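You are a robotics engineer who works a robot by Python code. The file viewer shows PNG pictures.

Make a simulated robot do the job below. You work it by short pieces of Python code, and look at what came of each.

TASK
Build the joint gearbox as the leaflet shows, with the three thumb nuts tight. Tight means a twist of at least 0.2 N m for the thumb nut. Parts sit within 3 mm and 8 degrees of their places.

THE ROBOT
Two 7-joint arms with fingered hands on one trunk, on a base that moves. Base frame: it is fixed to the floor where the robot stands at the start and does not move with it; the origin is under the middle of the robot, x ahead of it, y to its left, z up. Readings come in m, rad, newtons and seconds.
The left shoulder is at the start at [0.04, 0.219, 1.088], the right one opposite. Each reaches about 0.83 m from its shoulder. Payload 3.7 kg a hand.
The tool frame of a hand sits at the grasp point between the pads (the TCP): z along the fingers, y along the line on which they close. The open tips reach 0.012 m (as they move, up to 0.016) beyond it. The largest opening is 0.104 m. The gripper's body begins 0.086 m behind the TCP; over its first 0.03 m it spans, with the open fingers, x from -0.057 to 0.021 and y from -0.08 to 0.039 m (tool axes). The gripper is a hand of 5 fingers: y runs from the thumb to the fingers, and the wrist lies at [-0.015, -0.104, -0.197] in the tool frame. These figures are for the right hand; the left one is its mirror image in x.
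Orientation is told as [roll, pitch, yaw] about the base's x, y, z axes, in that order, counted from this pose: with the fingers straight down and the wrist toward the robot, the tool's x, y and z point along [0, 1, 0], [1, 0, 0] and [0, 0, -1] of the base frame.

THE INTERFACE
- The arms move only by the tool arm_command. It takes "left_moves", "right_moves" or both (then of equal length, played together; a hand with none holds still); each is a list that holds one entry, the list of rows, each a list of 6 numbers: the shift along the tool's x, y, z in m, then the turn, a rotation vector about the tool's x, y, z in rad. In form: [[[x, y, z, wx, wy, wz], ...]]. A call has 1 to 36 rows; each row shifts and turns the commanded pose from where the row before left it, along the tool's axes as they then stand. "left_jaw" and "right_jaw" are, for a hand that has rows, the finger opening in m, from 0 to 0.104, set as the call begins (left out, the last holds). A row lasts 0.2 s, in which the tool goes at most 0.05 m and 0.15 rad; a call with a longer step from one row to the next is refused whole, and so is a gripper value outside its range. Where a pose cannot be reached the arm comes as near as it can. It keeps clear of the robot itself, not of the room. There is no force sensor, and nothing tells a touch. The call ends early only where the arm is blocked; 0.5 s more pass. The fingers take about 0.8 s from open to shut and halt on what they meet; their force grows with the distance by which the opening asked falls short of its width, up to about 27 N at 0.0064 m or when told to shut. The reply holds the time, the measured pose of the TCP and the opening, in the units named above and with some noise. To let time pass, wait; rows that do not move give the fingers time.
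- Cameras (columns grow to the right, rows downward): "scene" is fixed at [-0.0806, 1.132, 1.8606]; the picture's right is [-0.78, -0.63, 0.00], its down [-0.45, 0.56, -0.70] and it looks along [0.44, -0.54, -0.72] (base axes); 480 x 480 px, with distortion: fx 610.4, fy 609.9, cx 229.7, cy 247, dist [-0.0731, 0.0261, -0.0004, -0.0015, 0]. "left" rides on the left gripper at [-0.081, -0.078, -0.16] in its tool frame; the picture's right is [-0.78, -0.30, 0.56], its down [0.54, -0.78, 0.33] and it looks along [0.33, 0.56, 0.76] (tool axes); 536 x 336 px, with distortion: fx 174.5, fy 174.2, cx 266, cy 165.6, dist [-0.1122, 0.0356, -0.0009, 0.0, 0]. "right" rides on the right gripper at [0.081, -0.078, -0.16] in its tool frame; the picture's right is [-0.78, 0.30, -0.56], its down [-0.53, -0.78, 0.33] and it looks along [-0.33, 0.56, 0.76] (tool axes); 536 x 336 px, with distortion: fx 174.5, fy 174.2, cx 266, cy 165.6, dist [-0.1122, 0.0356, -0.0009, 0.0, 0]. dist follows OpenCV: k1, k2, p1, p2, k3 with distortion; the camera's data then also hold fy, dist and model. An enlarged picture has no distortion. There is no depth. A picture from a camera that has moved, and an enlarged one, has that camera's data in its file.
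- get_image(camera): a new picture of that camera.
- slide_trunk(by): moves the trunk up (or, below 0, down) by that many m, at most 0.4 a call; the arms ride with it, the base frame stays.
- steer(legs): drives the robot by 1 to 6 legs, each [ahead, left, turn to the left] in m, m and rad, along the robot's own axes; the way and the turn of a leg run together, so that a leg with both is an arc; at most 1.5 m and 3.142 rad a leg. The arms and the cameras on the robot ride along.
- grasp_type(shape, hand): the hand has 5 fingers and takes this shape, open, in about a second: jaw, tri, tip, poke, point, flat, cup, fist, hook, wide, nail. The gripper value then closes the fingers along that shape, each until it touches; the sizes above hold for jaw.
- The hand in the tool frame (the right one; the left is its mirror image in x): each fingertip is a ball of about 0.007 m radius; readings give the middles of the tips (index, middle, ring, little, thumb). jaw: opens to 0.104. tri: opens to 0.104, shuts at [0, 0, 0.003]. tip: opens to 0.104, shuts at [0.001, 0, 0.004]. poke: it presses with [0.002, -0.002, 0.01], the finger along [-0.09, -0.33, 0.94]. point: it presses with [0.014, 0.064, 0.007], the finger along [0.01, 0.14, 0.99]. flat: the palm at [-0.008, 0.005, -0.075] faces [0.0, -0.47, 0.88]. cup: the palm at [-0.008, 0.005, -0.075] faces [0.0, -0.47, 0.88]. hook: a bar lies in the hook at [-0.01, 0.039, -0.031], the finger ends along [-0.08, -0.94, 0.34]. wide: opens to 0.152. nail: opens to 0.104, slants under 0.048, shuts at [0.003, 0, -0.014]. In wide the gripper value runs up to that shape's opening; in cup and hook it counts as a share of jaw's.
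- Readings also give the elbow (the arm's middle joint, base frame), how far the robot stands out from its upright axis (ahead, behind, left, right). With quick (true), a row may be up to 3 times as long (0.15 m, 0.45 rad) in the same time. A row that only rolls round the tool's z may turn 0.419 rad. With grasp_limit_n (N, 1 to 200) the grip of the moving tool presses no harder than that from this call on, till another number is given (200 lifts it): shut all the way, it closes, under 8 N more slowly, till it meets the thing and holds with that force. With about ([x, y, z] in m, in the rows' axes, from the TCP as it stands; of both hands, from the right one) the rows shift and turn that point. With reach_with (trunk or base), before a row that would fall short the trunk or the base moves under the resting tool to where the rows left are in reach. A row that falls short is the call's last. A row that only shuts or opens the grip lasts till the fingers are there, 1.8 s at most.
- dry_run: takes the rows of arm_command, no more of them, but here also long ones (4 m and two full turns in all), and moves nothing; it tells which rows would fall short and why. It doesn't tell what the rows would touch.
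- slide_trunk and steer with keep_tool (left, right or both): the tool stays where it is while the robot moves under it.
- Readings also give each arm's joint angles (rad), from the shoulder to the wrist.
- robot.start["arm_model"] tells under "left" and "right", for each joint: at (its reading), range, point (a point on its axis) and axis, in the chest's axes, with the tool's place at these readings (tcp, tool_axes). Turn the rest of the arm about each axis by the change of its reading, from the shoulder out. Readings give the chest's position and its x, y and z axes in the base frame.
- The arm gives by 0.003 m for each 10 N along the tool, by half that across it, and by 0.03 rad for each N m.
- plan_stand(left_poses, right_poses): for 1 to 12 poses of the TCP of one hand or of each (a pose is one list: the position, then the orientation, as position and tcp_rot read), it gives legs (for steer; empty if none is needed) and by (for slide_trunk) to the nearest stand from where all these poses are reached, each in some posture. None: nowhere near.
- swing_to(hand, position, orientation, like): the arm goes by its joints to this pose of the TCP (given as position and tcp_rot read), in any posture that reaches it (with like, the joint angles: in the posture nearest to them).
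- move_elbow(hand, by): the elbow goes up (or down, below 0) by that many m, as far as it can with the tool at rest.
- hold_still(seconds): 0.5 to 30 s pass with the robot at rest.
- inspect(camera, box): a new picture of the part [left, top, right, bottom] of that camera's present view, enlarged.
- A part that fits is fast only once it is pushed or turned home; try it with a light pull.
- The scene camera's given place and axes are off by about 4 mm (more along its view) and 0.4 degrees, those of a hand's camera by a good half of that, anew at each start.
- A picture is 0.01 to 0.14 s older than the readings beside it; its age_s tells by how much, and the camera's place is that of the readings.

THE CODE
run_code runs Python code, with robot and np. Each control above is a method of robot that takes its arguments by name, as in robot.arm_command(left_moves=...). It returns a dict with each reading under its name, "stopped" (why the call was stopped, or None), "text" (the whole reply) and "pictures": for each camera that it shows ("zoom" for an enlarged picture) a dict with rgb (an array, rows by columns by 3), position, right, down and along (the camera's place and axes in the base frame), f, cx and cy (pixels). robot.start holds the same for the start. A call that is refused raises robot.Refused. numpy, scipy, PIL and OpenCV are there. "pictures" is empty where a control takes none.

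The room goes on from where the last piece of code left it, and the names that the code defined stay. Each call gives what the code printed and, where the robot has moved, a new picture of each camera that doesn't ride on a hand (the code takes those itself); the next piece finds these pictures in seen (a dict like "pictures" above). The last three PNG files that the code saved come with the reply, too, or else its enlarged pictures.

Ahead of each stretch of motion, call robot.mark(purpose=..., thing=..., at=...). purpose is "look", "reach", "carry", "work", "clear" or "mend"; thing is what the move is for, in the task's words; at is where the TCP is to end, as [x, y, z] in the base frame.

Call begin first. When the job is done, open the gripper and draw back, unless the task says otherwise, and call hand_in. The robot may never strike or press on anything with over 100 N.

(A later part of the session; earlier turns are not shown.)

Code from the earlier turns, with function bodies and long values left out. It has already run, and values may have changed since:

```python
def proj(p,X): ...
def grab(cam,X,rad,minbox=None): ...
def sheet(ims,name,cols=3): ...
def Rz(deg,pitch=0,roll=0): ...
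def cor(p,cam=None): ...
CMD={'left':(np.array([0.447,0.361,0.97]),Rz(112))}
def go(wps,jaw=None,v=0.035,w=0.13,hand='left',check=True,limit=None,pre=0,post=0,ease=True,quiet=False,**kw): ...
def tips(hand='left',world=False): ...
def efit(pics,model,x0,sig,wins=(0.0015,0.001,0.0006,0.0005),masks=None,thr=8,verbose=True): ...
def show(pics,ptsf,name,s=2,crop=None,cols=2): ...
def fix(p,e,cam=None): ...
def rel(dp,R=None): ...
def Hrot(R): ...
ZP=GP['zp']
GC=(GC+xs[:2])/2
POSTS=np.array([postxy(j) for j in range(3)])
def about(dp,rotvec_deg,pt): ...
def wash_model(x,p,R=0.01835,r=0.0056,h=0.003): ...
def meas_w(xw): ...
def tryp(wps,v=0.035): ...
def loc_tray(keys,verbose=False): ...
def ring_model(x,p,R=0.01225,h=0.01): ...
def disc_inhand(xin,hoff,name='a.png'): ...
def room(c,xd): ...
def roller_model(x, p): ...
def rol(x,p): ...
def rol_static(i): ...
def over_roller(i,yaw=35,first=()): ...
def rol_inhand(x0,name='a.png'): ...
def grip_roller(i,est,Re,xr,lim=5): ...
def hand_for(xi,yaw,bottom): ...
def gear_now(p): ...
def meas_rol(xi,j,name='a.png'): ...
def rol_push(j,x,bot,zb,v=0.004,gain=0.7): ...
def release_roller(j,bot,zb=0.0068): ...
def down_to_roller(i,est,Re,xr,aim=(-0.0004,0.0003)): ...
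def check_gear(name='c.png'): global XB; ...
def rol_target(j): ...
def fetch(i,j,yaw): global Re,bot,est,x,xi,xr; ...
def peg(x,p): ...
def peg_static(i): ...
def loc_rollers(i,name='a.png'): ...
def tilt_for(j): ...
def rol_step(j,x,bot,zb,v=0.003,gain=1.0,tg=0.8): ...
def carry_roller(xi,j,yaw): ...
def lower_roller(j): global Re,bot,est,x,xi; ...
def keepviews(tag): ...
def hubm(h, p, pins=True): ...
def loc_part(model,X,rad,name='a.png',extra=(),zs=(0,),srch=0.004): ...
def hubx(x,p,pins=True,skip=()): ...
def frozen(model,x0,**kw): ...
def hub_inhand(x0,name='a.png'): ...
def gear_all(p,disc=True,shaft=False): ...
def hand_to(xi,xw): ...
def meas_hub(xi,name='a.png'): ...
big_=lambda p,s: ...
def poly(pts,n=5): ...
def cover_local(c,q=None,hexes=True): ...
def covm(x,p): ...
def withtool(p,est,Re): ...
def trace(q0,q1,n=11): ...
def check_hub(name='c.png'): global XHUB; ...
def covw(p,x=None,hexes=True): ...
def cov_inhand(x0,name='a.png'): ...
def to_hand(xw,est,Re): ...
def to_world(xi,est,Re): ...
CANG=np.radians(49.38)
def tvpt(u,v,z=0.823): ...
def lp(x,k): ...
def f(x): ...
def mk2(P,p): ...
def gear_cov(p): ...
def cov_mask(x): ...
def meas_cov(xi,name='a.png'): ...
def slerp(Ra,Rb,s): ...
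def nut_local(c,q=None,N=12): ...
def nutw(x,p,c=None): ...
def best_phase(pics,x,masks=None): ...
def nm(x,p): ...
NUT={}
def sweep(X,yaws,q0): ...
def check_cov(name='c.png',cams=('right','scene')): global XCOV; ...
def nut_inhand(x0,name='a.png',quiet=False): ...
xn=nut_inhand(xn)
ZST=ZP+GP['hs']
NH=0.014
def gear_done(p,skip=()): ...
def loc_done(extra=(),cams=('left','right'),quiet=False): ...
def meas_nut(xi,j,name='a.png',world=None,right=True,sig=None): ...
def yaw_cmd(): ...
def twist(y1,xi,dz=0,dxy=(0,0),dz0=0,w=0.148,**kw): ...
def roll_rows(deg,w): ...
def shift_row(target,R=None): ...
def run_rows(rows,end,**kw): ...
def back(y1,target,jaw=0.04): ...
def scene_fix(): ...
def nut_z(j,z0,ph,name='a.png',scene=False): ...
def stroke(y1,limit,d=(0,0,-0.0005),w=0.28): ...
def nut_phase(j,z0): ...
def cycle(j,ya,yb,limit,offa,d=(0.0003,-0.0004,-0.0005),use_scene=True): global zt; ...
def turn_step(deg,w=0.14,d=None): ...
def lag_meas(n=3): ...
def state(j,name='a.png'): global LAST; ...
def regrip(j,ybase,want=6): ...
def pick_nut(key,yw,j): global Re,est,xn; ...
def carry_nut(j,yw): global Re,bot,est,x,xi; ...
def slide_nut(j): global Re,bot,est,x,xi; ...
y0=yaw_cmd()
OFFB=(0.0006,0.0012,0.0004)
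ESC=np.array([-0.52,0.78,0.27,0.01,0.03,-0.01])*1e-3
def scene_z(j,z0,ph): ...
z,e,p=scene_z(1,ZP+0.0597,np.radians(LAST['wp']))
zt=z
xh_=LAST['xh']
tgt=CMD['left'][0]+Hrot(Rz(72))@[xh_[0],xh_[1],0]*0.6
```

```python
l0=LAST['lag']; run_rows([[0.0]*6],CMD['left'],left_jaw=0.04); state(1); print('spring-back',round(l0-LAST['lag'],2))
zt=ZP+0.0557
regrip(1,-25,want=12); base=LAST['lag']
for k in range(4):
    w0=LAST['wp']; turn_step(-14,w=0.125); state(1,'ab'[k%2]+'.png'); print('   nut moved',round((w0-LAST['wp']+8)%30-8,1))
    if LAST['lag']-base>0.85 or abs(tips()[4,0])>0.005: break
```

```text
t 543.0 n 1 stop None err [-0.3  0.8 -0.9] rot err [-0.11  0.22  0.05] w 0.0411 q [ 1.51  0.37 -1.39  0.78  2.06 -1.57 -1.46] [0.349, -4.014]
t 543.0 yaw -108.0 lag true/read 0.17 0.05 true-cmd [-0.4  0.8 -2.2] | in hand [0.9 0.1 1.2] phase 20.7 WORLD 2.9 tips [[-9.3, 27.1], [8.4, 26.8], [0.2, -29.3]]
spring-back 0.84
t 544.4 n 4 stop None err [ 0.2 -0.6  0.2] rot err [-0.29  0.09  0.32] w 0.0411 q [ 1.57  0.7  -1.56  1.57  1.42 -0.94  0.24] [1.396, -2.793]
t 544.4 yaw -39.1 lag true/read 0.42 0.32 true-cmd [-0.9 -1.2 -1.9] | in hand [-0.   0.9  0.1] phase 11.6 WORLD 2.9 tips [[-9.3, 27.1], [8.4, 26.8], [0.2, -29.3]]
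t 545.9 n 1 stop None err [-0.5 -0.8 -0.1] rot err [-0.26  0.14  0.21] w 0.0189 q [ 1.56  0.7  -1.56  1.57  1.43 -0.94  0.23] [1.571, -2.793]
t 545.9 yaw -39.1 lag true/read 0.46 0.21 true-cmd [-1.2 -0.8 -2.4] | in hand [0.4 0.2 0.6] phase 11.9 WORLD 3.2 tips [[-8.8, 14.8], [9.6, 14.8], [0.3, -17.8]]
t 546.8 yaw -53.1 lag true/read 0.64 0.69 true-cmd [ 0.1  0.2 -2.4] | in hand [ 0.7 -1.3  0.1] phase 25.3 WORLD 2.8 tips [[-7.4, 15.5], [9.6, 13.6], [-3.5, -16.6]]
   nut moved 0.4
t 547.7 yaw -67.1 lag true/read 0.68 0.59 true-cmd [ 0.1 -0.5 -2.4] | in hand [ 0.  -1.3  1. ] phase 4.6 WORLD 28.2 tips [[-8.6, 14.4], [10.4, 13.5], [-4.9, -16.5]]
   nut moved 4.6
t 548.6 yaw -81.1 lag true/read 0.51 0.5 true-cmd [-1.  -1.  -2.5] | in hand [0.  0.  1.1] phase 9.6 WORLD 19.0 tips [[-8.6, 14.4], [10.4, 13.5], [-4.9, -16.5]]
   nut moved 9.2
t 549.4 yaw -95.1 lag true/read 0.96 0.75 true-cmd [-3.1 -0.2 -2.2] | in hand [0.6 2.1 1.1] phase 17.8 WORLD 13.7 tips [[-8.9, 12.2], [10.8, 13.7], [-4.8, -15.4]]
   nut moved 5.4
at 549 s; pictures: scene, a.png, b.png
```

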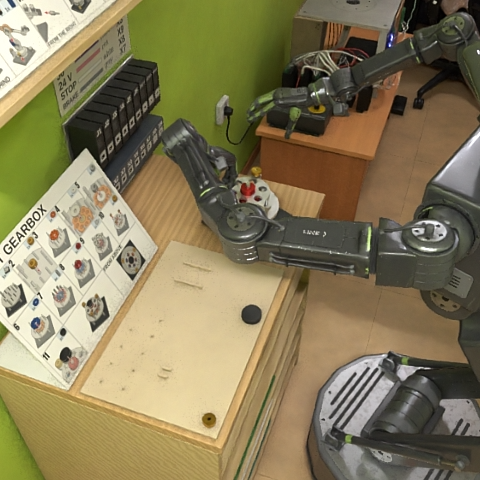

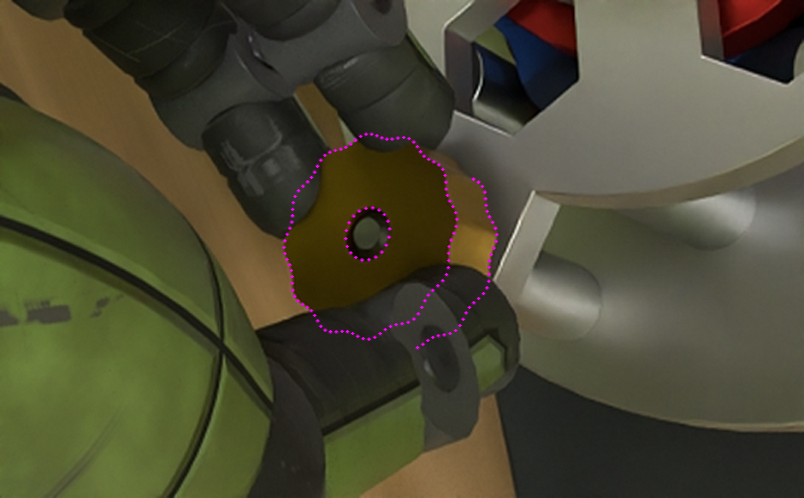

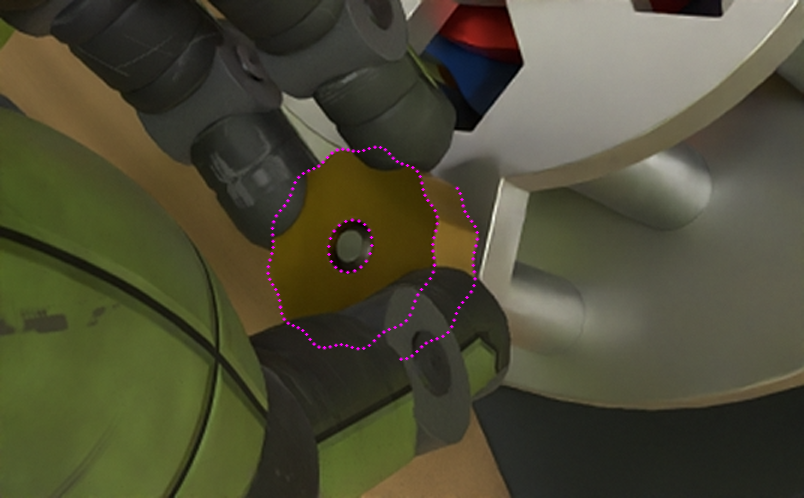

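```python
robot.mark(purpose='clear',thing='thumb nut',at=[0.62,0.30,0.96])
l0=LAST['lag']; run_rows([[0.0]*6],CMD['left'],left_jaw=0.04); state(1,'b.png'); print('spring-back',round(l0-LAST['lag'],2)); PHB=LAST['wp']; NUTS_ON=[0,1]
X=NUT['n2'][:3].copy(); robot.mark(purpose='reach',thing='thumb nut',at=[float(v) for v in X]); yw=32; p=CMD['left'][0]
wps=[rel([0,0,0.02]),(p+[-0.015,0.03,0.05],Rz(-85)),(np.array([0.46,0.55,0.94]),Rz(-20)),(X+[0.015,-0.015,0.065],Rz(yw-4)),(X+[0,0,0.028],Rz(yw))]
print(tryp(wps,0.04)); go(wps,jaw=0.036,v=0.04,w=0.14,post=1)
est,Re,e=loc_part(lambda p:nutw(NUT['n2'],p),X,0.03)
_=check_cov(cams=('right','scene')); XCOV=np.r_[GC+[-0.0004,0.0003],ZP+0.0417,CANG-np.radians(0.6),0,0]
```

```text
t 550.9 n 1 stop None err [-0.2  0.2 -1.4] rot err [-0.1   0.18  0.34] w 0.0398 q [ 1.44  0.47 -1.32  0.99  1.96 -1.4  -1.18] [0.524, -3.665]
t 550.9 yaw -95.1 lag true/read 0.52 0.34 true-cmd [-0.8 -0.2 -1.8] | in hand [ 0.3 -0.5  1.5] phase 19.4 WORLD 14.8 tips [[-9.7, 27.6], [8.2, 27.3], [0.7, -27.8]]
spring-back 0.44
every row is in reach
t 555.8 n 20 stop None pos [0.2968 0.7174 0.8515] err mm [-2.7 -1.4  0.5] rot err [-0.01  0.33 -0.03] w 0.0346 q [ 1.43  2.23 -1.77  2.16  1.03 -0.74  0.75]
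fit [ 0.0002  0.0001 -0.0001 -0.0001  0.     -0.0002] sd(e-3) [0.41 0.4  0.49 1.83 1.88 1.93] inl [0.85]
true [0.2963 0.7177 0.8488] true-cmd [-3.2 -1.1 -2.2] rot [ 0.03  0.09 -0.04]
right [-0.6 -0.6 -0.2  0.1  0.  -0.2]
scene [-0.3  0.5 -0.5 -0.   0.   0. ]
fit [ 0.5928  0.2262  0.9005  0.8492  0.0026 -0.0004] sd(e-3) [0.05 0.05 0.05 1.26 1.19 1.32] inl [0.37, 0.65]
cover [-0.4   0.45] 41.7 -0.73 [ 0.15 -0.02]
at 556 s; pictures: scene, b.png, a.png, c.png
```

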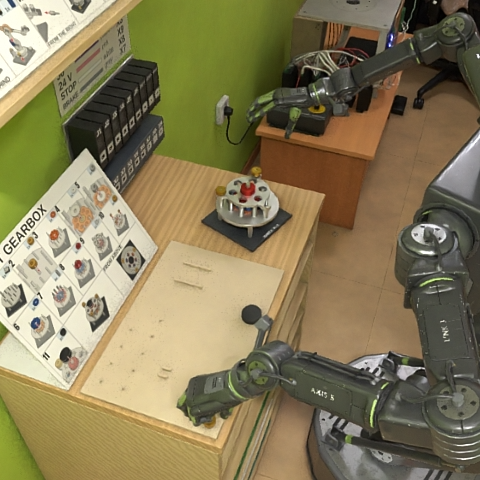

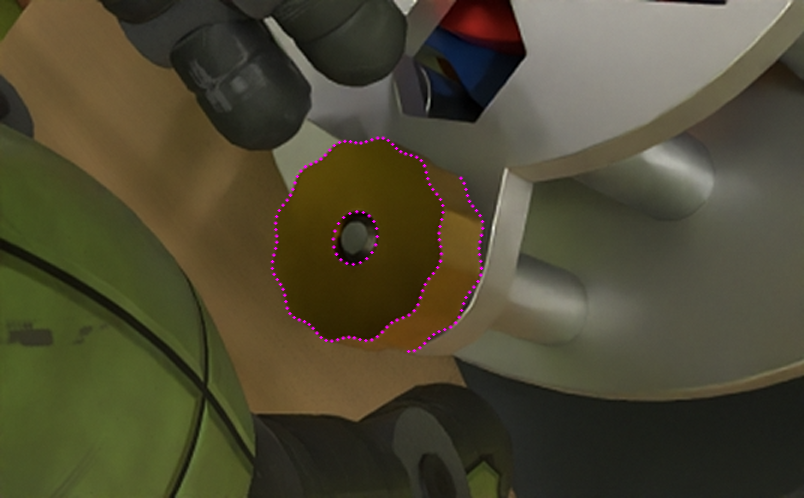

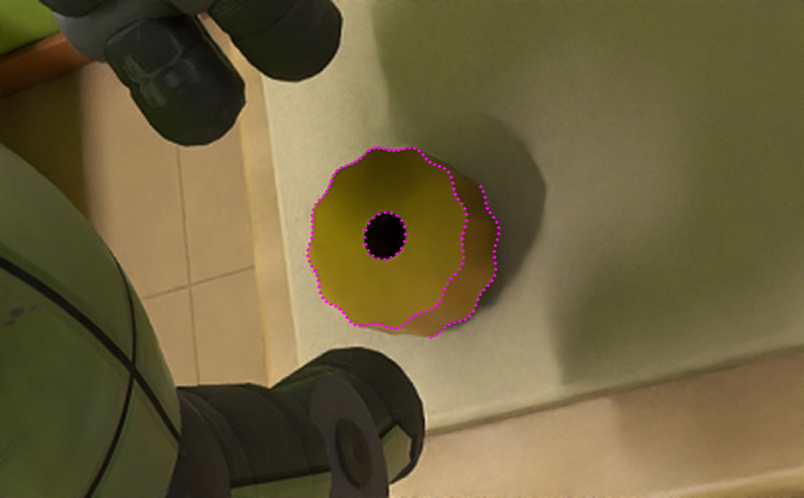

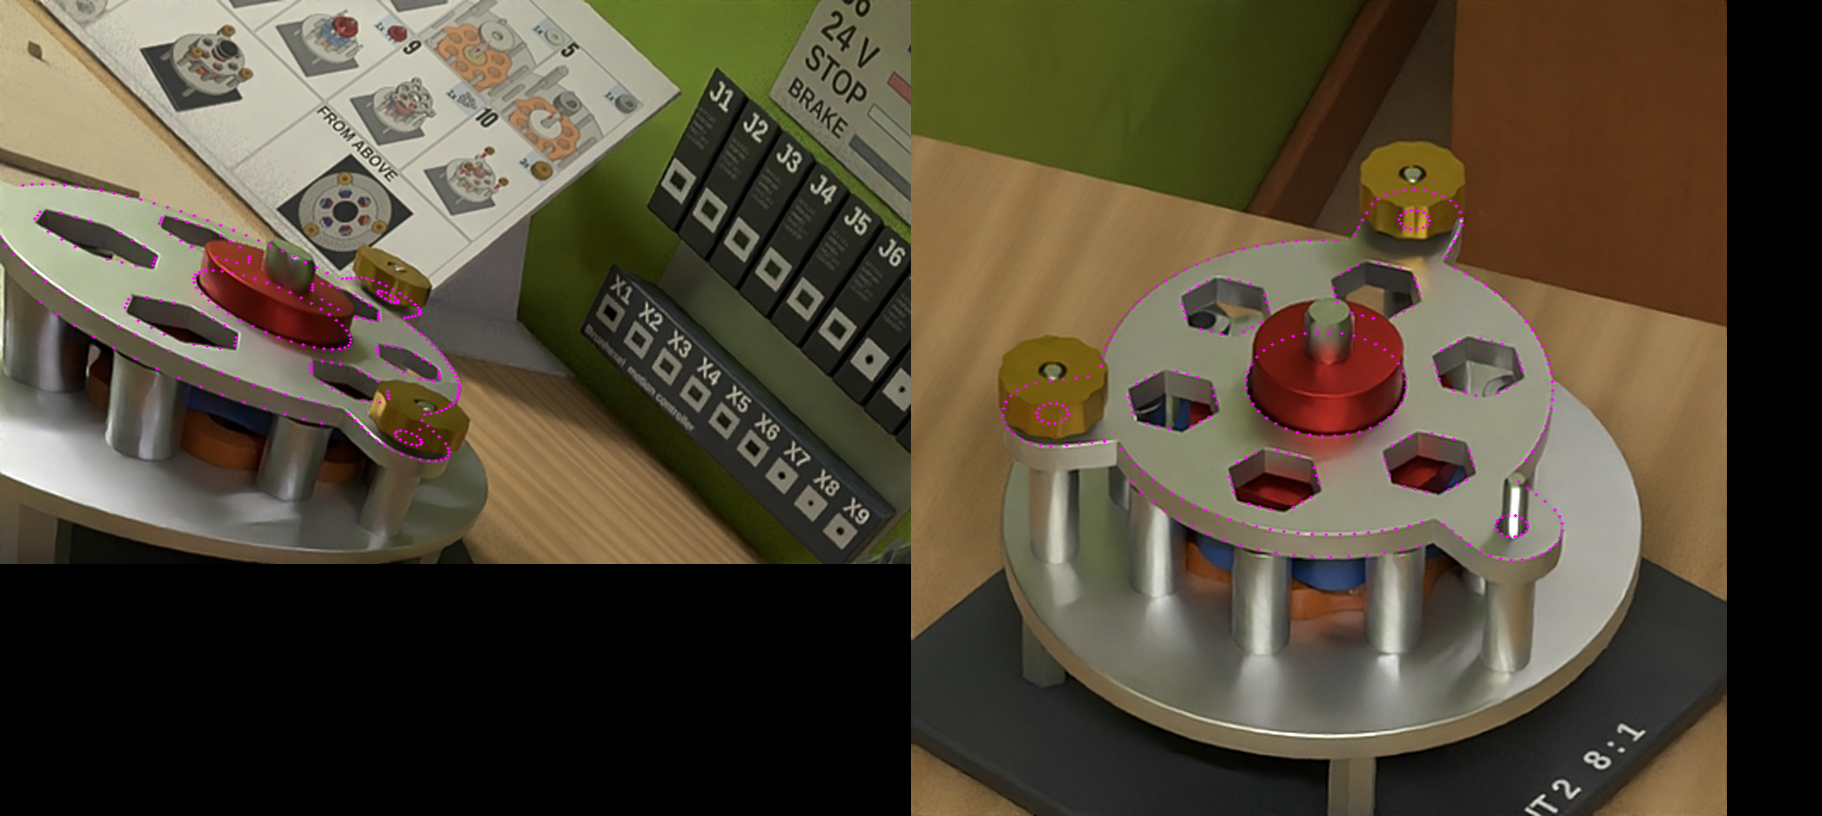

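```python
ok=pick_nut('n2',32,2)
```

```text
t 556.9 n 5 stop None pos [0.3002 0.7183 0.8243] err mm [-1.5 -1.4 -0.5] rot err [-0.26  0.31  0.03] w 0.0346 q [ 1.44  2.2  -1.82  2.14  0.96 -0.7   0.8 ]
fit [ 0.0001  0.0003  0.0001  0.2696 -0.0055 -0.0082] sd(e-3) [ 0.2   0.2   0.41 10.78  9.82  9.43] inl [0.83]
nut in hand mm [0.1  0.26 0.13] phase 15.4 tilt [-0.3 -0.5]
t 558.8 n 3 stop None pos [0.3002 0.7182 0.8244] err mm [-1.5 -1.7 -0.2] rot err [-0.15  0.24 -0.14] w 0.0173 q [ 1.44  2.2  -1.82  2.14  0.96 -0.71  0.79]
[[-0.009   0.0137  0.0046]
 [ 0.0087  0.0161  0.0041]
 [ 0.0004 -0.0174  0.0031]]
t 560.0 n 4 stop None pos [0.3017 0.7164 0.8443] err mm [-2.  -0.5 -0.3] rot err [-0.15  0.24 -0.14] w 0.0166 q [ 1.41  2.21 -1.74  2.17  1.03 -0.75  0.77]
fit [ 0.0002  0.0012  0.0006  0.2164 -0.0038  0.0021] sd(e-3) [ 0.25  0.25  0.52 18.67 11.87 20.08] inl [0.41]
nut in hand mm [0.16 1.2  0.61] phase 12.4 tilt [-0.2  0.1]
at 560 s; pictures: scene, b.png, a.png
```

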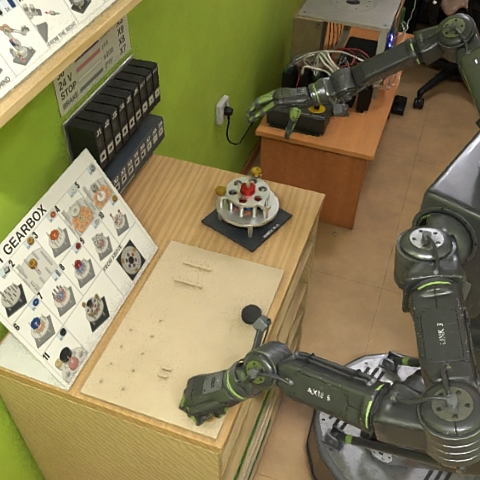

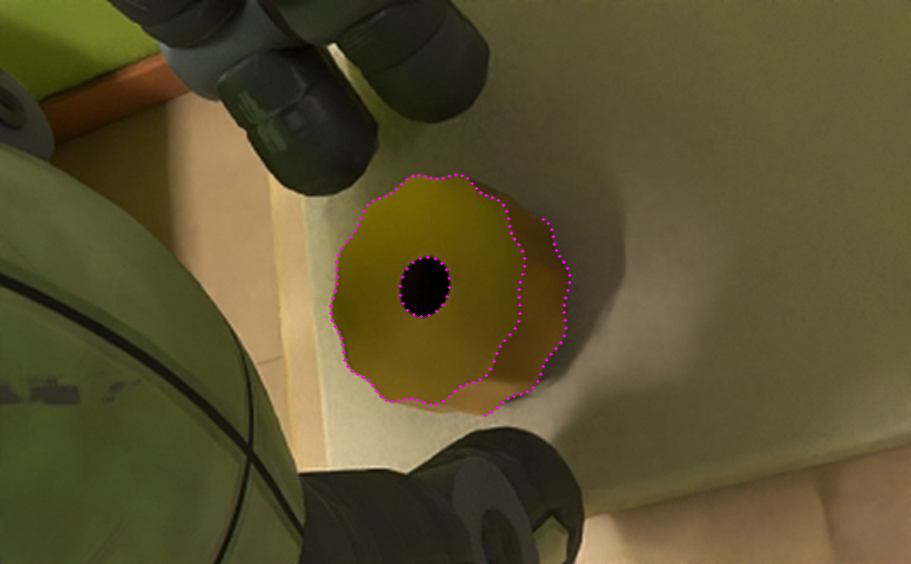

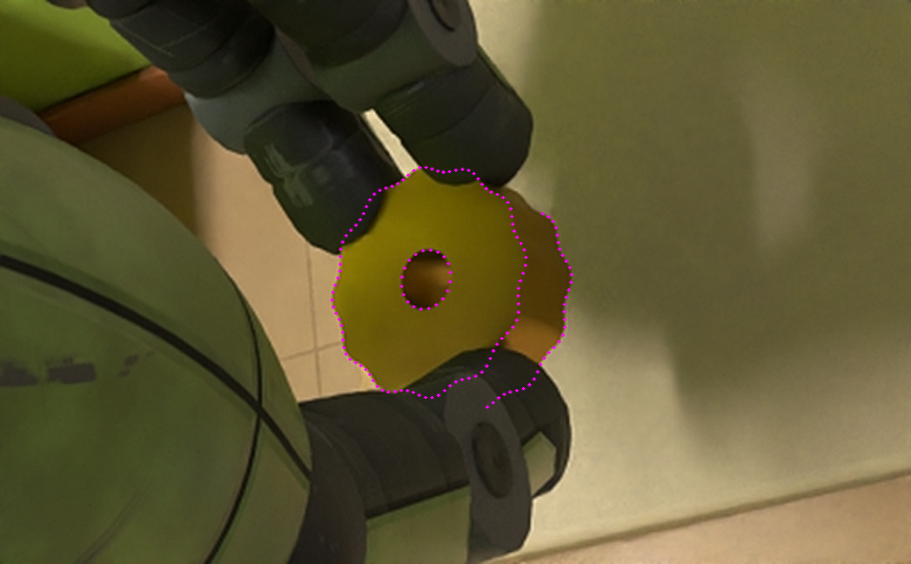

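```python
j=2; yw=25
pr=cor(robot.get_image(camera='right')['pictures']['right'],'right'); print(proj(pr,np.array([[*POSTS[2],0.92]])))
xi=np.r_[xn[:4],xn[4:]*0.3]; hov,Rp=hand_to(xi,np.r_[POSTS[j],ZST+NH+0.004,xi[3]+np.radians(yw),0,0]); OFFN=np.array([0.0007,0.0007,0.0015])
wps=[(np.array([0.345,0.69,0.885]),Rz(30)),(np.array([0.49,0.47,0.945]),Rz(26)),(hov+[-0.003,0.03,0.03],Rp),(hov+OFFN+[0,0,0.013],Rp),(hov+OFFN,Rp)]
print(tryp(wps)); go(wps,v=0.036,post=2)
xi,x,bot,est,Re=meas_nut(xi,j,right=False,sig=[.001,.001,.0003,.08,.01,.01])
sheet([big_(robot.get_image(camera='right')['pictures']['right'],1.5),big_(grab('scene',[*POSTS[2],0.91],0.05),1.5)],'b.png',2)
```

```text
[[-100.5407  -41.1452]]
every row is in reach
t 565.0 n 20 stop None pos [0.5299 0.2367 0.9326] err mm [ 0.5 -0.7 -1.3] rot err [-0.13 -0.15  0.27] w 0.0167 q [ 1.74  0.46 -1.64  1.98  1.1  -1.75  1.92]
true [0.5293 0.2359 0.9311] true-cmd mm [-0.1 -1.5 -2.8] rot [-0.18 -0.37  0.21] true-read [-0.6 -0.8 -1.5]
fit [ 0.529   0.237   0.9316  0.6573 -0.0041 -0.0056] sd(e-3) [ 0.1   0.17  0.27 14.99  6.52  9.12] inl [0.41]
bottom-stud mm [ 0.74 -0.95] top-stud [ 0.66 -0.89] top over plate 72.83 phase 7.7 tilt [-0.2 -0.3] | in hand [0.21 1.12 0.57] 12.5 [-0.1  0.1]
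at 565 s; pictures: scene, a.png, b.png
```

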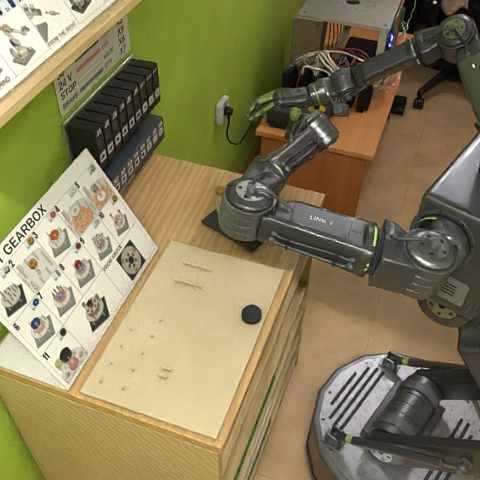

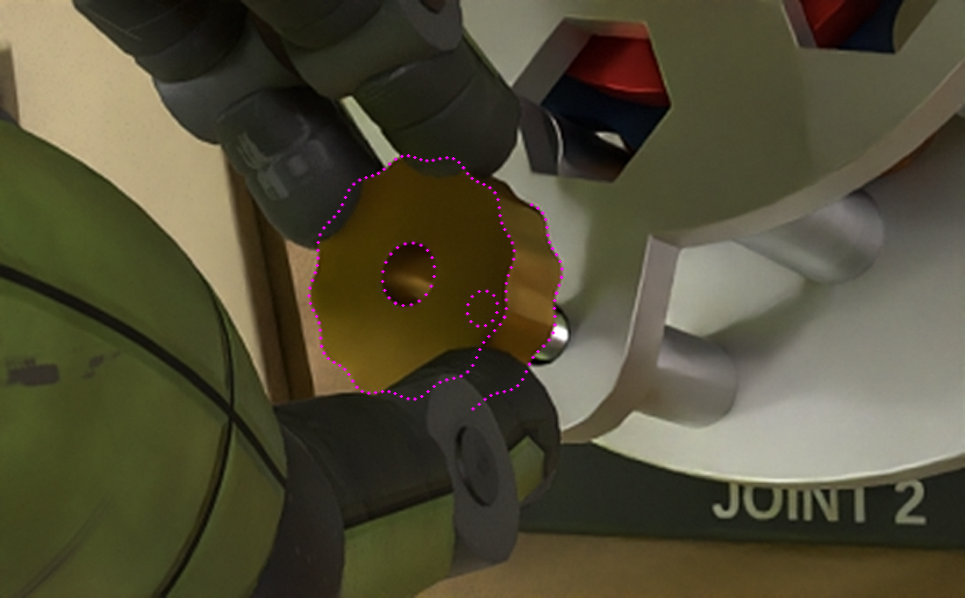

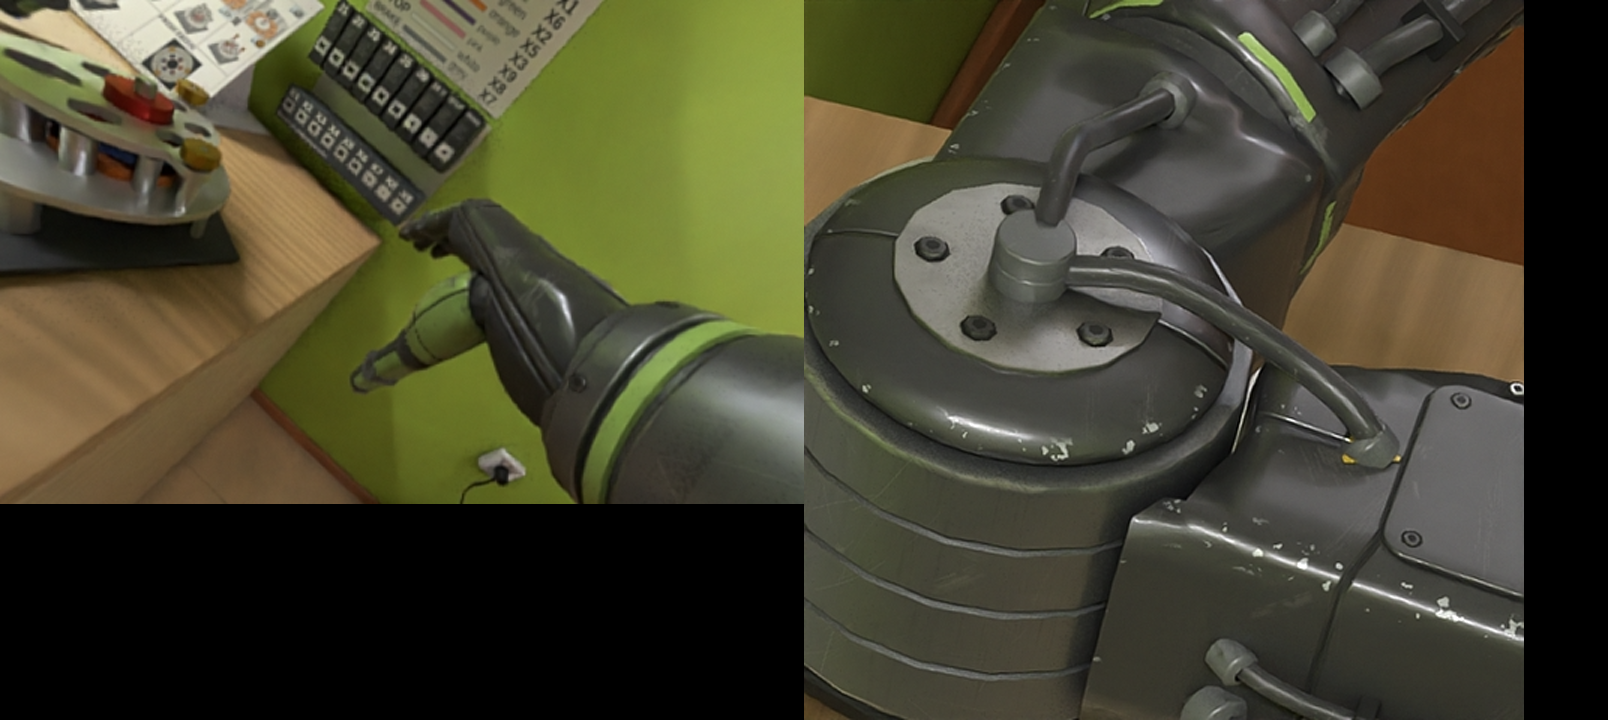

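```python
SG=[.001,.001,.0003,.08,.01,.01]
d=(POSTS[j]-x[:2])*0.9; z0=xi[2]
go([rel([d[0],d[1],-0.0005]),rel([d[0],d[1],ZP+0.0672-x[2]])],v=0.002,post=1); xi,x,bot,est,Re=meas_nut(xi,j,'b.png',right=False,sig=SG)
if x[2]-ZP<0.0688 and abs(xi[2]-z0)<0.0008:
    d=(POSTS[j]-x[:2])*0.7
    go([rel([d[0],d[1],ZP+0.0586-x[2]])],v=0.003,post=1); xi,x,bot,est,Re=meas_nut(xi,j,right=False,sig=SG)
```

```text
t 566.2 n 6 stop None pos [0.5286 0.2382 0.9294] err mm [-0.2 -0.   1.2] rot err [-0.18 -0.04  0.15] w 0.0167 q [ 1.73  0.46 -1.64  1.99  1.09 -1.75  1.92]
true [0.5286 0.2371 0.9269] true-cmd mm [-0.2 -1.1 -1.3] rot [-0.22 -0.28  0.22] true-read [ 0.  -1.1 -2.5]
fit [ 0.5283  0.2382  0.9274  0.6603 -0.0109 -0.0043] sd(e-3) [ 0.1   0.18  0.27 15.54  6.59  9.1 ] inl [0.42]
bottom-stud mm [0.08 0.2 ] top-stud [0.02 0.35] top over plate 68.65 phase 7.8 tilt [-0.6 -0.2] | in hand [0.21 1.14 0.5 ] 12.6 [-0.4  0.2]
t 567.5 n 6 stop None pos [0.5293 0.2372 0.9191] err mm [ 0.5 -0.8  0.9] rot err [-0.23 -0.19  0.15] w 0.0167 q [ 1.71  0.46 -1.66  1.99  1.07 -1.74  1.93]
true [0.5283 0.2364 0.9179] true-cmd mm [-0.5 -1.5 -0.2] rot [-0.17 -0.39  0.24] true-read [-1.  -0.8 -1.2]
fit [ 0.5278  0.2377  0.9185  0.6504 -0.006  -0.0058] sd(e-3) [ 0.1   0.18  0.27 15.77  6.62  9.33] inl [0.39]
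bottom-stud mm [-0.44 -0.23] top-stud [-0.52 -0.14] top over plate 59.66 phase 7.3 tilt [-0.3 -0.3] | in hand [0.1  1.37 0.51] 12.0 [-0.2  0.2]
at 568 s; pictures: scene, b.png, a.png
```

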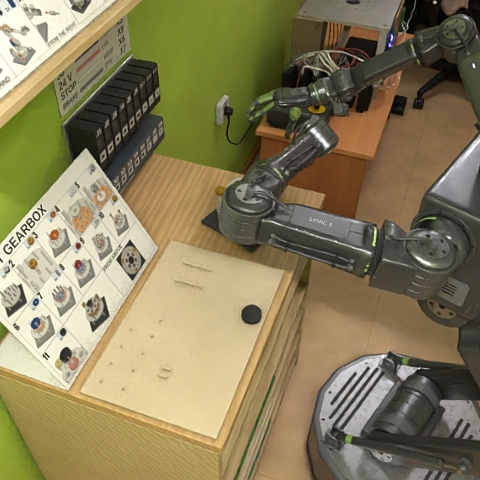

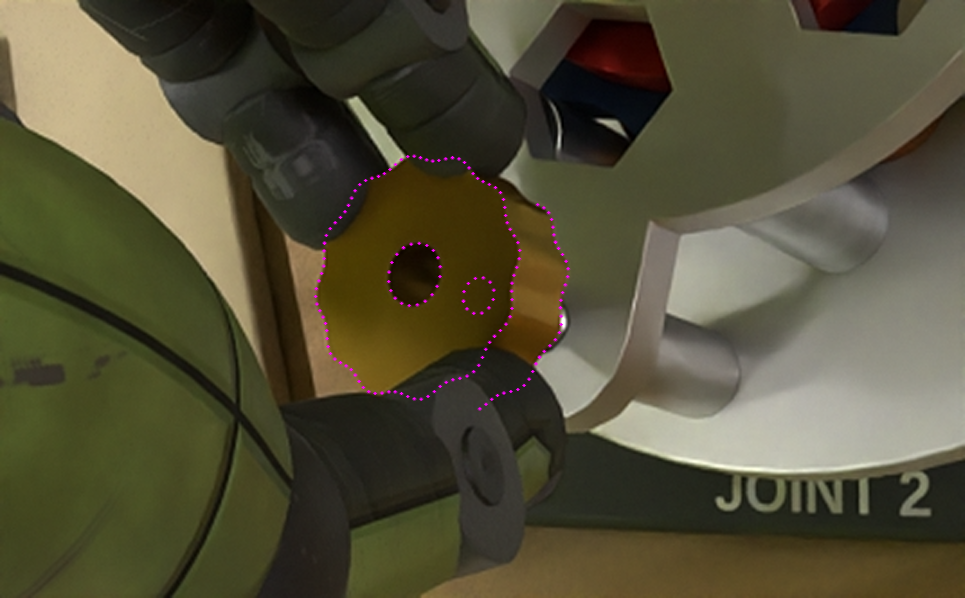

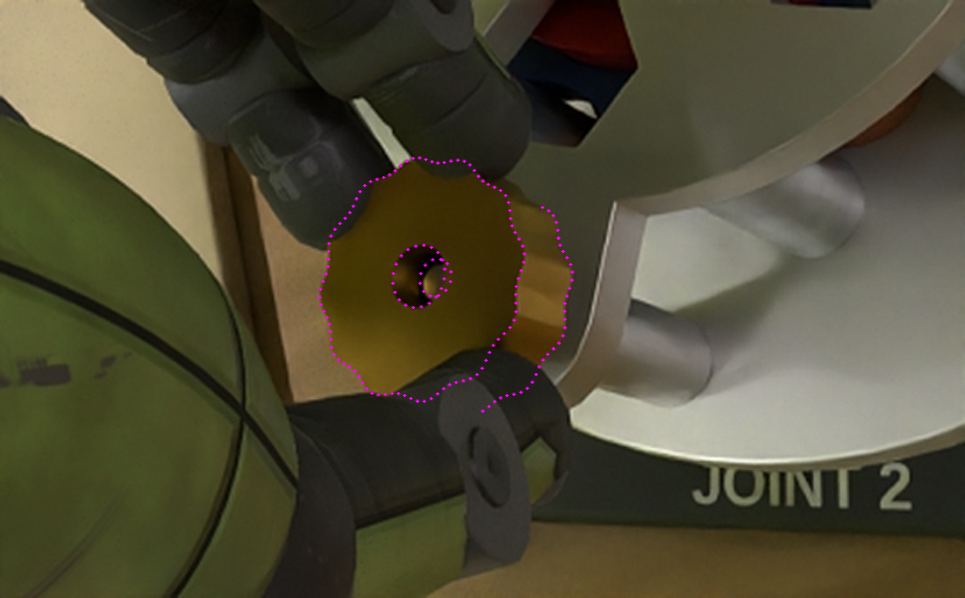

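```python
robot.mark(purpose='work',thing='thumb nut',at=[float(POSTS[2][0]),float(POSTS[2][1]),0.915])
twist(-140,xi,dz=-0.0001,dxy=(0.0002,-0.0003)); zt=ZP+0.0593; state(2,'b.png')
OFFC=(0.0005,0.0014,0.0008)
back(70,np.r_[POSTS[2]+np.array(OFFC[:2]),zt+OFFC[2]]); state(2)
z,e,p=scene_z(2,zt,np.radians(LAST['wp'])); print('top',(z-ZP)*1000); show([p],lambda q:nutw(np.r_[POSTS[2],z,np.radians(LAST['wp']),0,0],q)[0],'c.png',s=3,crop=400)
```

```text
t 572.0 n 20 stop None err [ 0.7 -1.2  1. ] rot err [-0.05  0.41  0.2 ] w 0.0175 q [ 1.52  0.44 -1.43  1.23  2.14 -1.7  -1.57] [1.571, -4.712]
t 572.0 yaw -140.0 lag true/read 0.48 0.2 true-cmd [ 0.1 -0.8 -0.4] | in hand [0.6 1.1 0.4] phase 14.7 WORLD 25.2 tips [[-9.0, 13.7], [7.7, 15.5], [-0.7, -16.5]]
t 576.0 n 13 stop None err [1.5 0.3 0. ] rot err [ 0.12 -0.17  0.59] w 0.0396 q [ 1.93  0.19 -1.94  1.67  1.57 -1.81  2.6 ] [5.236, -1.047]
t 576.0 yaw 70.0 lag true/read 0.32 0.59 true-cmd [-0.8 -1.8 -0.8] | in hand [ 0.1 -0.1  0.5] phase 13.7 WORLD 24.0 tips [[-9.0, 27.3], [9.1, 26.9], [0.6, -27.1]]
top 59.19410247517576
at 576 s; pictures: scene, b.png, a.png, c.png
```

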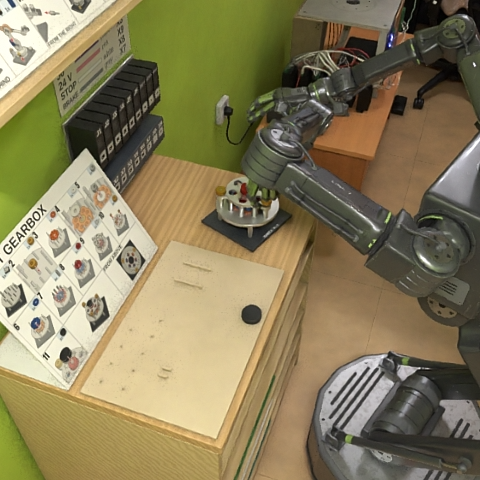

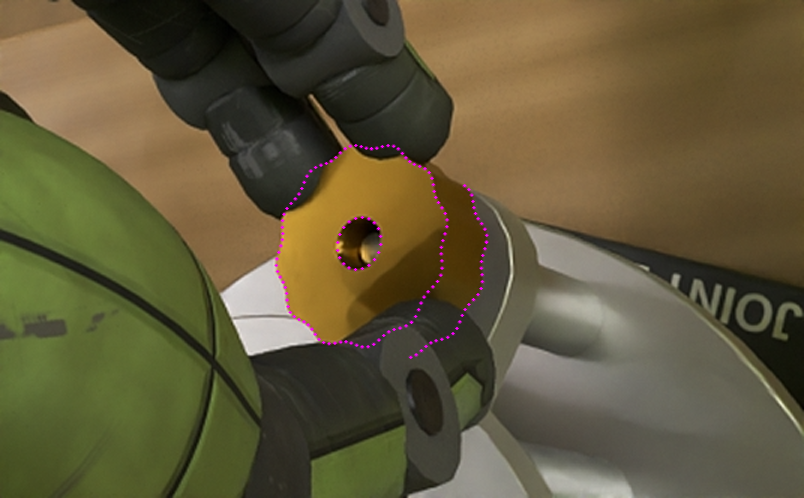

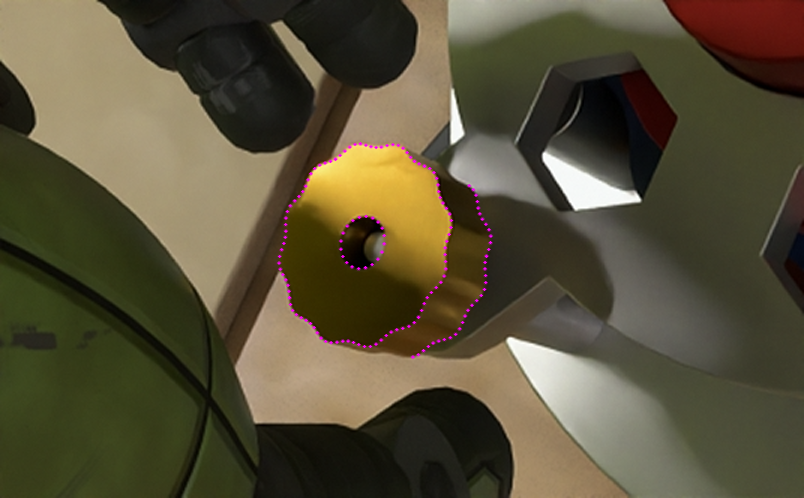

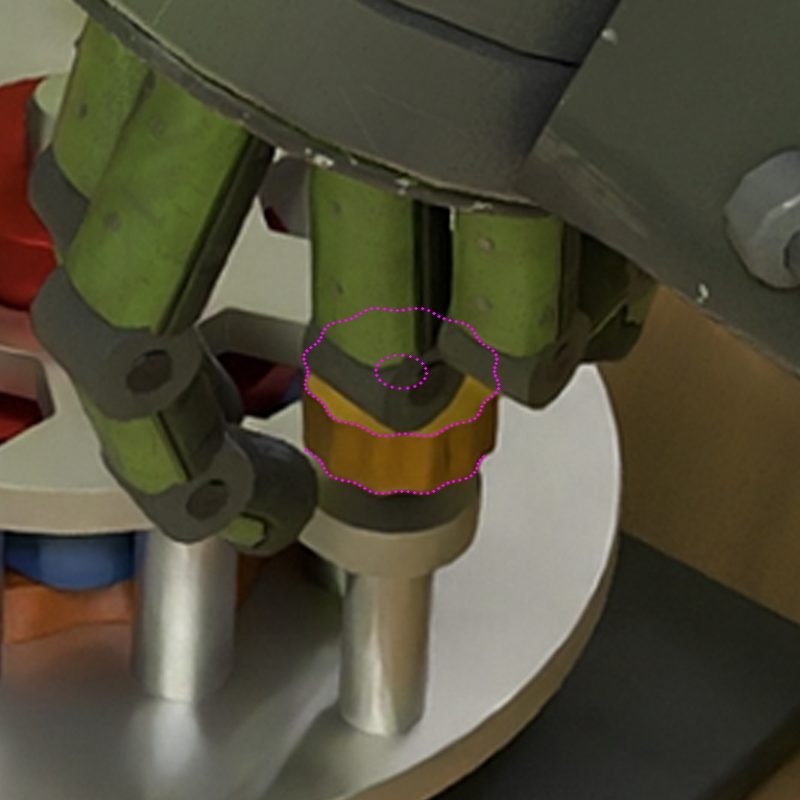

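```python
zt=z
def cycle(j,ya,yb,limit,offa,d=(0,0,-0.0005),step=0.0005):
    global zt
    stroke(yb,limit,d); xb_,pb_=nut_phase(j,zt-step)
    back(ya,np.r_[POSTS[j]+np.array(offa[:2]),zt-step+offa[2]]); xa_,pa_=nut_phase(j,zt-step); ph=xa_[3]+np.radians(ya)
    z,e,p=scene_z(j,zt-step,ph)
    print('>> end of stroke: in hand',(xb_[:3]*1000).round(1),round(np.degrees(xb_[3])%30,1),'| back: in hand',(xa_[:3]*1000).round(1),round(np.degrees(xa_[3])%30,1),'top',round((z-ZP)*1000,2))
    dz=z-zt; zt=z; show([pb_,pa_],lambda q:nutw(xb_ if q is pb_ else xa_,q)[0],'a.png',s=1.5); return dz
for k in range(5):
    dz=cycle(2,70,-170,10,(0.0006,0.0014,0.0008),d=(-0.0002,-0.0006,-0.0005),step=0.00065)
    if dz>-0.00045: break
```

```text
t 577.2 n 1 stop None err [1.9 0.8 0.1] rot err [ 0.27 -0.1   0.53] w 0.0167 q [ 1.93  0.19 -1.94  1.67  1.57 -1.81  2.6 ] [5.236, -1.047]
t 581.2 n 17 stop None err [-0.3 -0.5  0.2] rot err [-0.13  0.09  0.23] w 0.0162 q [ 1.67  0.26 -1.66  1.06  2.24 -1.91 -2.08] [1.047, -5.236]
t 585.6 n 15 stop None err [ 0.5 -1.5  0.5] rot err [ 0.2  -0.13  0.24] w 0.0411 q [ 1.98  0.17 -1.99  1.66  1.62 -1.77  2.58] [5.236, -1.047]
>> end of stroke: in hand [-0.4  0.1 -0. ] 22.2 | back: in hand [0.7 1.5 0.6] 21.0 top 58.61
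t 587.1 n 1 stop None err [0.5 0.9 0.2] rot err [ 0.27 -0.1   0.02] w 0.0187 q [ 1.98  0.18 -1.99  1.66  1.62 -1.77  2.58] [5.236, -1.047]
t 591.0 n 17 stop None err [-1.8 -0.8 -0.4] rot err [-0.18  0.37  0.29] w 0.0183 q [ 1.65  0.26 -1.64  1.05  2.22 -1.92 -2.07] [1.047, -5.236]
t 595.4 n 15 stop None err [-0.1 -0.2  0.9] rot err [ 0.2  -0.13  0.3 ] w 0.0404 q [ 1.98  0.18 -1.98  1.66  1.62 -1.78  2.59] [5.236, -1.047]
>> end of stroke: in hand [-0.4 -0.4  0.8] 26.7 | back: in hand [0.  0.5 0.1] 26.8 top 57.91
t 597.1 n 1 stop None err [-0.  -0.5  0.6] rot err [0.15 0.07 0.13] w 0.0178 q [ 1.98  0.18 -1.98  1.66  1.62 -1.78  2.58] [5.236, -1.047]
t 601.0 n 17 stop None err [-1.3  1.6  1. ] rot err [-0.47  0.32  0.18] w 0.018 q [ 1.65  0.26 -1.64  1.06  2.22 -1.92 -2.08] [1.047, -5.236]
t 605.4 n 15 stop None err [-0.3  0.  -0.7] rot err [ 0.12 -0.17  0.47] w 0.0386 q [ 1.98  0.18 -1.97  1.67  1.61 -1.78  2.59] [5.236, -1.047]
>> end of stroke: in hand [ 0.6  0.8 -0.5] 28.7 | back: in hand [0.3 0.1 1. ] 28.2 top 57.2
t 607.1 n 1 stop None err [-0.2  0.1 -0.8] rot err [ 0.11 -0.04  0.13] w 0.0168 q [ 1.98  0.18 -1.97  1.67  1.61 -1.78  2.59] [5.236, -1.047]
t 611.2 n 17 stop None err [-0.2  0.8 -0.7] rot err [-0.2   0.14  0.18] w 0.015 q [ 1.62  0.26 -1.61  1.06  2.18 -1.92 -2.07] [1.047, -5.236]
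t 615.6 n 15 stop None err [ 0.4 -1.6  0.9] rot err [-0.11 -0.14  0.47] w 0.0399 q [ 1.93  0.19 -1.95  1.67  1.57 -1.8   2.61] [5.236, -1.047]
>> end of stroke: in hand [ 0.2 -0.6  0.8] 1.1 | back: in hand [0.7 0.8 0.2] 1.2 top 56.6
t 617.3 n 1 stop None err [ 0.7 -1.  -0.1] rot err [0.02 0.05 0.36] w 0.021 q [ 1.93  0.19 -1.95  1.67  1.57 -1.8   2.6 ] [5.236, -1.047]
t 621.2 n 17 stop None err [-1.2 -0.5 -0.7] rot err [-0.57  0.25  0.41] w 0.0191 q [ 1.66  0.26 -1.67  1.06  2.24 -1.9  -2.09] [1.047, -5.236]
t 625.7 n 15 stop None err [-0.6 -1.6  0.1] rot err [ 0.18 -0.    0.65] w 0.041 q [ 1.96  0.18 -1.98  1.66  1.6  -1.78  2.6 ] [5.236, -1.047]
>> end of stroke: in hand [ 0.5 -0.3  1. ] 8.2 | back: in hand [0.4 1.1 0.8] 6.5 top 55.98
at 626 s; pictures: scene, a.png
```

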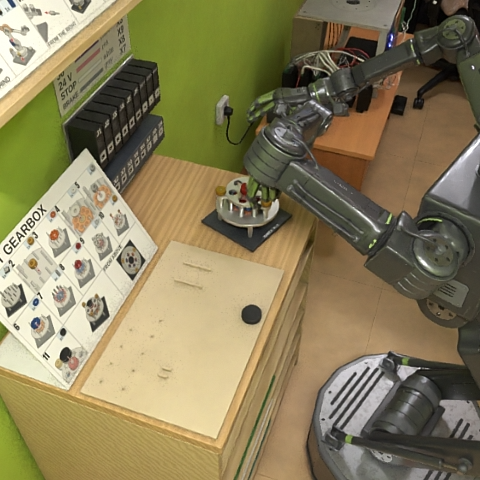

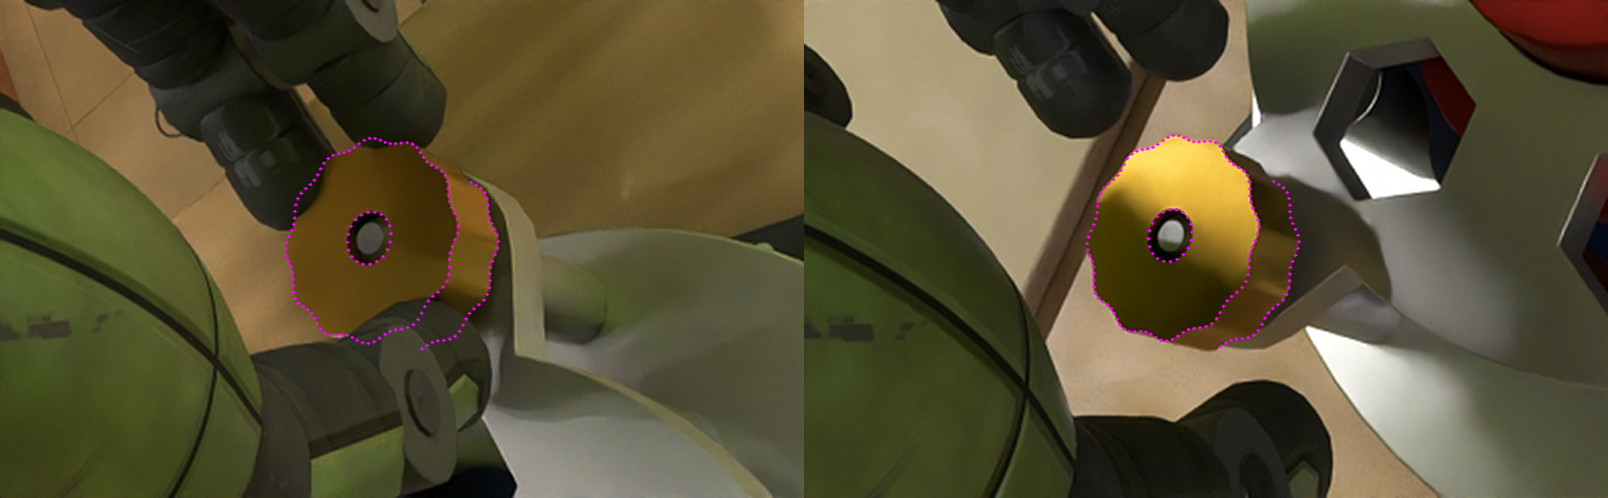

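```python
zt=ZP+0.0558; state(2); xh_=LAST['xh']; tgt=CMD['left'][0]+Hrot(Rz(70))@[xh_[0],xh_[1],0]*0.6+[0,0,-0.0003]
run_rows([shift_row(tgt)],(tgt,Rz(70)),left_jaw=0.0,grasp_limit_n=200); state(2); tot=0; ph0=LAST['ph']
run_rows(roll_rows(-120,0.26),(tgt,Rz(-50))); state(2); tot=120-((LAST['ph']-ph0+8)%30-8); print('   total',round(1339+tot))
for k in range(6):
    w0=LAST['wp']; turn_step(-17,w=0.15); state(2,'ab'[k%2]+'.png'); mv=(w0-LAST['wp']+6)%30-6; tot+=mv; print('   nut moved',round(mv,1),'total',round(1339+tot))
    if LAST['lag']>1.25 or abs(tips()[4,0])>0.0055: break
```

```text
t 625.7 yaw 70.0 lag true/read 0.61 0.65 true-cmd [ 0.1 -2.4 -1.3] | in hand [0.5 1.1 0.7] phase 6.5 WORLD 17.1 tips [[-7.9, 27.6], [7.5, 27.6], [-0.1, -28.1]]
t 627.2 n 1 stop None err [ 0.  -1.3 -0.7] rot err [0.09 0.09 0.53] w 0.0171 q [ 1.96  0.18 -1.98  1.67  1.6  -1.78  2.6 ] [5.236, -1.047]
t 627.2 yaw 70.0 lag true/read 0.49 0.53 true-cmd [-0.7 -1.5 -1.4] | in hand [-0.4 -0.6  1.3] phase 6.7 WORLD 17.2 tips [[-8.5, 14.4], [8.8, 14.6], [-0.2, -17.6]]
t 629.5 n 9 stop None err [0.6 0.3 0.1] rot err [-0.12 -0.03  0.27] w 0.0129 q [ 2.    0.74 -2.04  1.96  1.56 -0.68  0.39] [3.142, -3.142]
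t 629.5 yaw -50.0 lag true/read 0.28 0.27 true-cmd [ 0.8 -0.6 -2.6] | in hand [ 1.1 -1.   0.6] phase 10.5 WORLD 20.8 tips [[-10.5, 14.1], [9.3, 12.5], [-0.3, -16.5]]
   total 1455
t 630.5 yaw -67.0 lag true/read 0.07 0.08 true-cmd [-1.3 -1.3 -2.4] | in hand [1.2 1.2 0.9] phase 22.1 WORLD 15.2 tips [[-4.5, 14.2], [9.9, 15.2], [-0.8, -16.3]]
   nut moved 5.5 total 1461
t 631.4 yaw -84.0 lag true/read 0.02 0.0 true-cmd [-3.8 -2.2 -1.2] | in hand [-0.6  2.7  2.6] phase 9.4 WORLD 15.4 tips [[-10.0, 11.6], [7.5, 15.1], [-1.4, -16.2]]
   nut moved -0.2 total 1461
t 632.2 yaw -101.0 lag true/read 0.25 0.16 true-cmd [-5.9 -0.1 -0.7] | in hand [0.6 6.1 0.5] phase 16.7 WORLD 6.0 tips [[-8.2, 8.8], [7.5, 16.0], [-1.3, -15.3]]
   nut moved 9.5 total 1470
t 633.1 yaw -118.0 lag true/read 0.3 0.2 true-cmd [-4.6  1.1 -2. ] | in hand [-0.2  4.8  1.9] phase 19.4 WORLD 21.7 tips [[-8.2, 8.8], [7.5, 16.0], [-1.3, -15.3]]
   nut moved 14.2 total 1484
t 634.0 yaw -135.0 lag true/read 0.34 0.18 true-cmd [-4.1  2.8 -1.8] | in hand [0.4 5.5 1.2] phase 19.0 WORLD 4.3 tips [[-8.2, 8.8], [7.5, 16.0], [-1.3, -15.3]]
   nut moved 17.4 total 1502
t 634.7 yaw -152.0 lag true/read 1.09 0.74 true-cmd [-2.4  3.9 -1.7] | in hand [0.7 5.1 1.3] phase 18.6 WORLD 17.7 tips [[-9.4, 8.5], [7.6, 17.4], [-2.3, -14.1]]
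   nut moved 16.7 total 1518
at 635 s; pictures: scene, a.png, b.png
```

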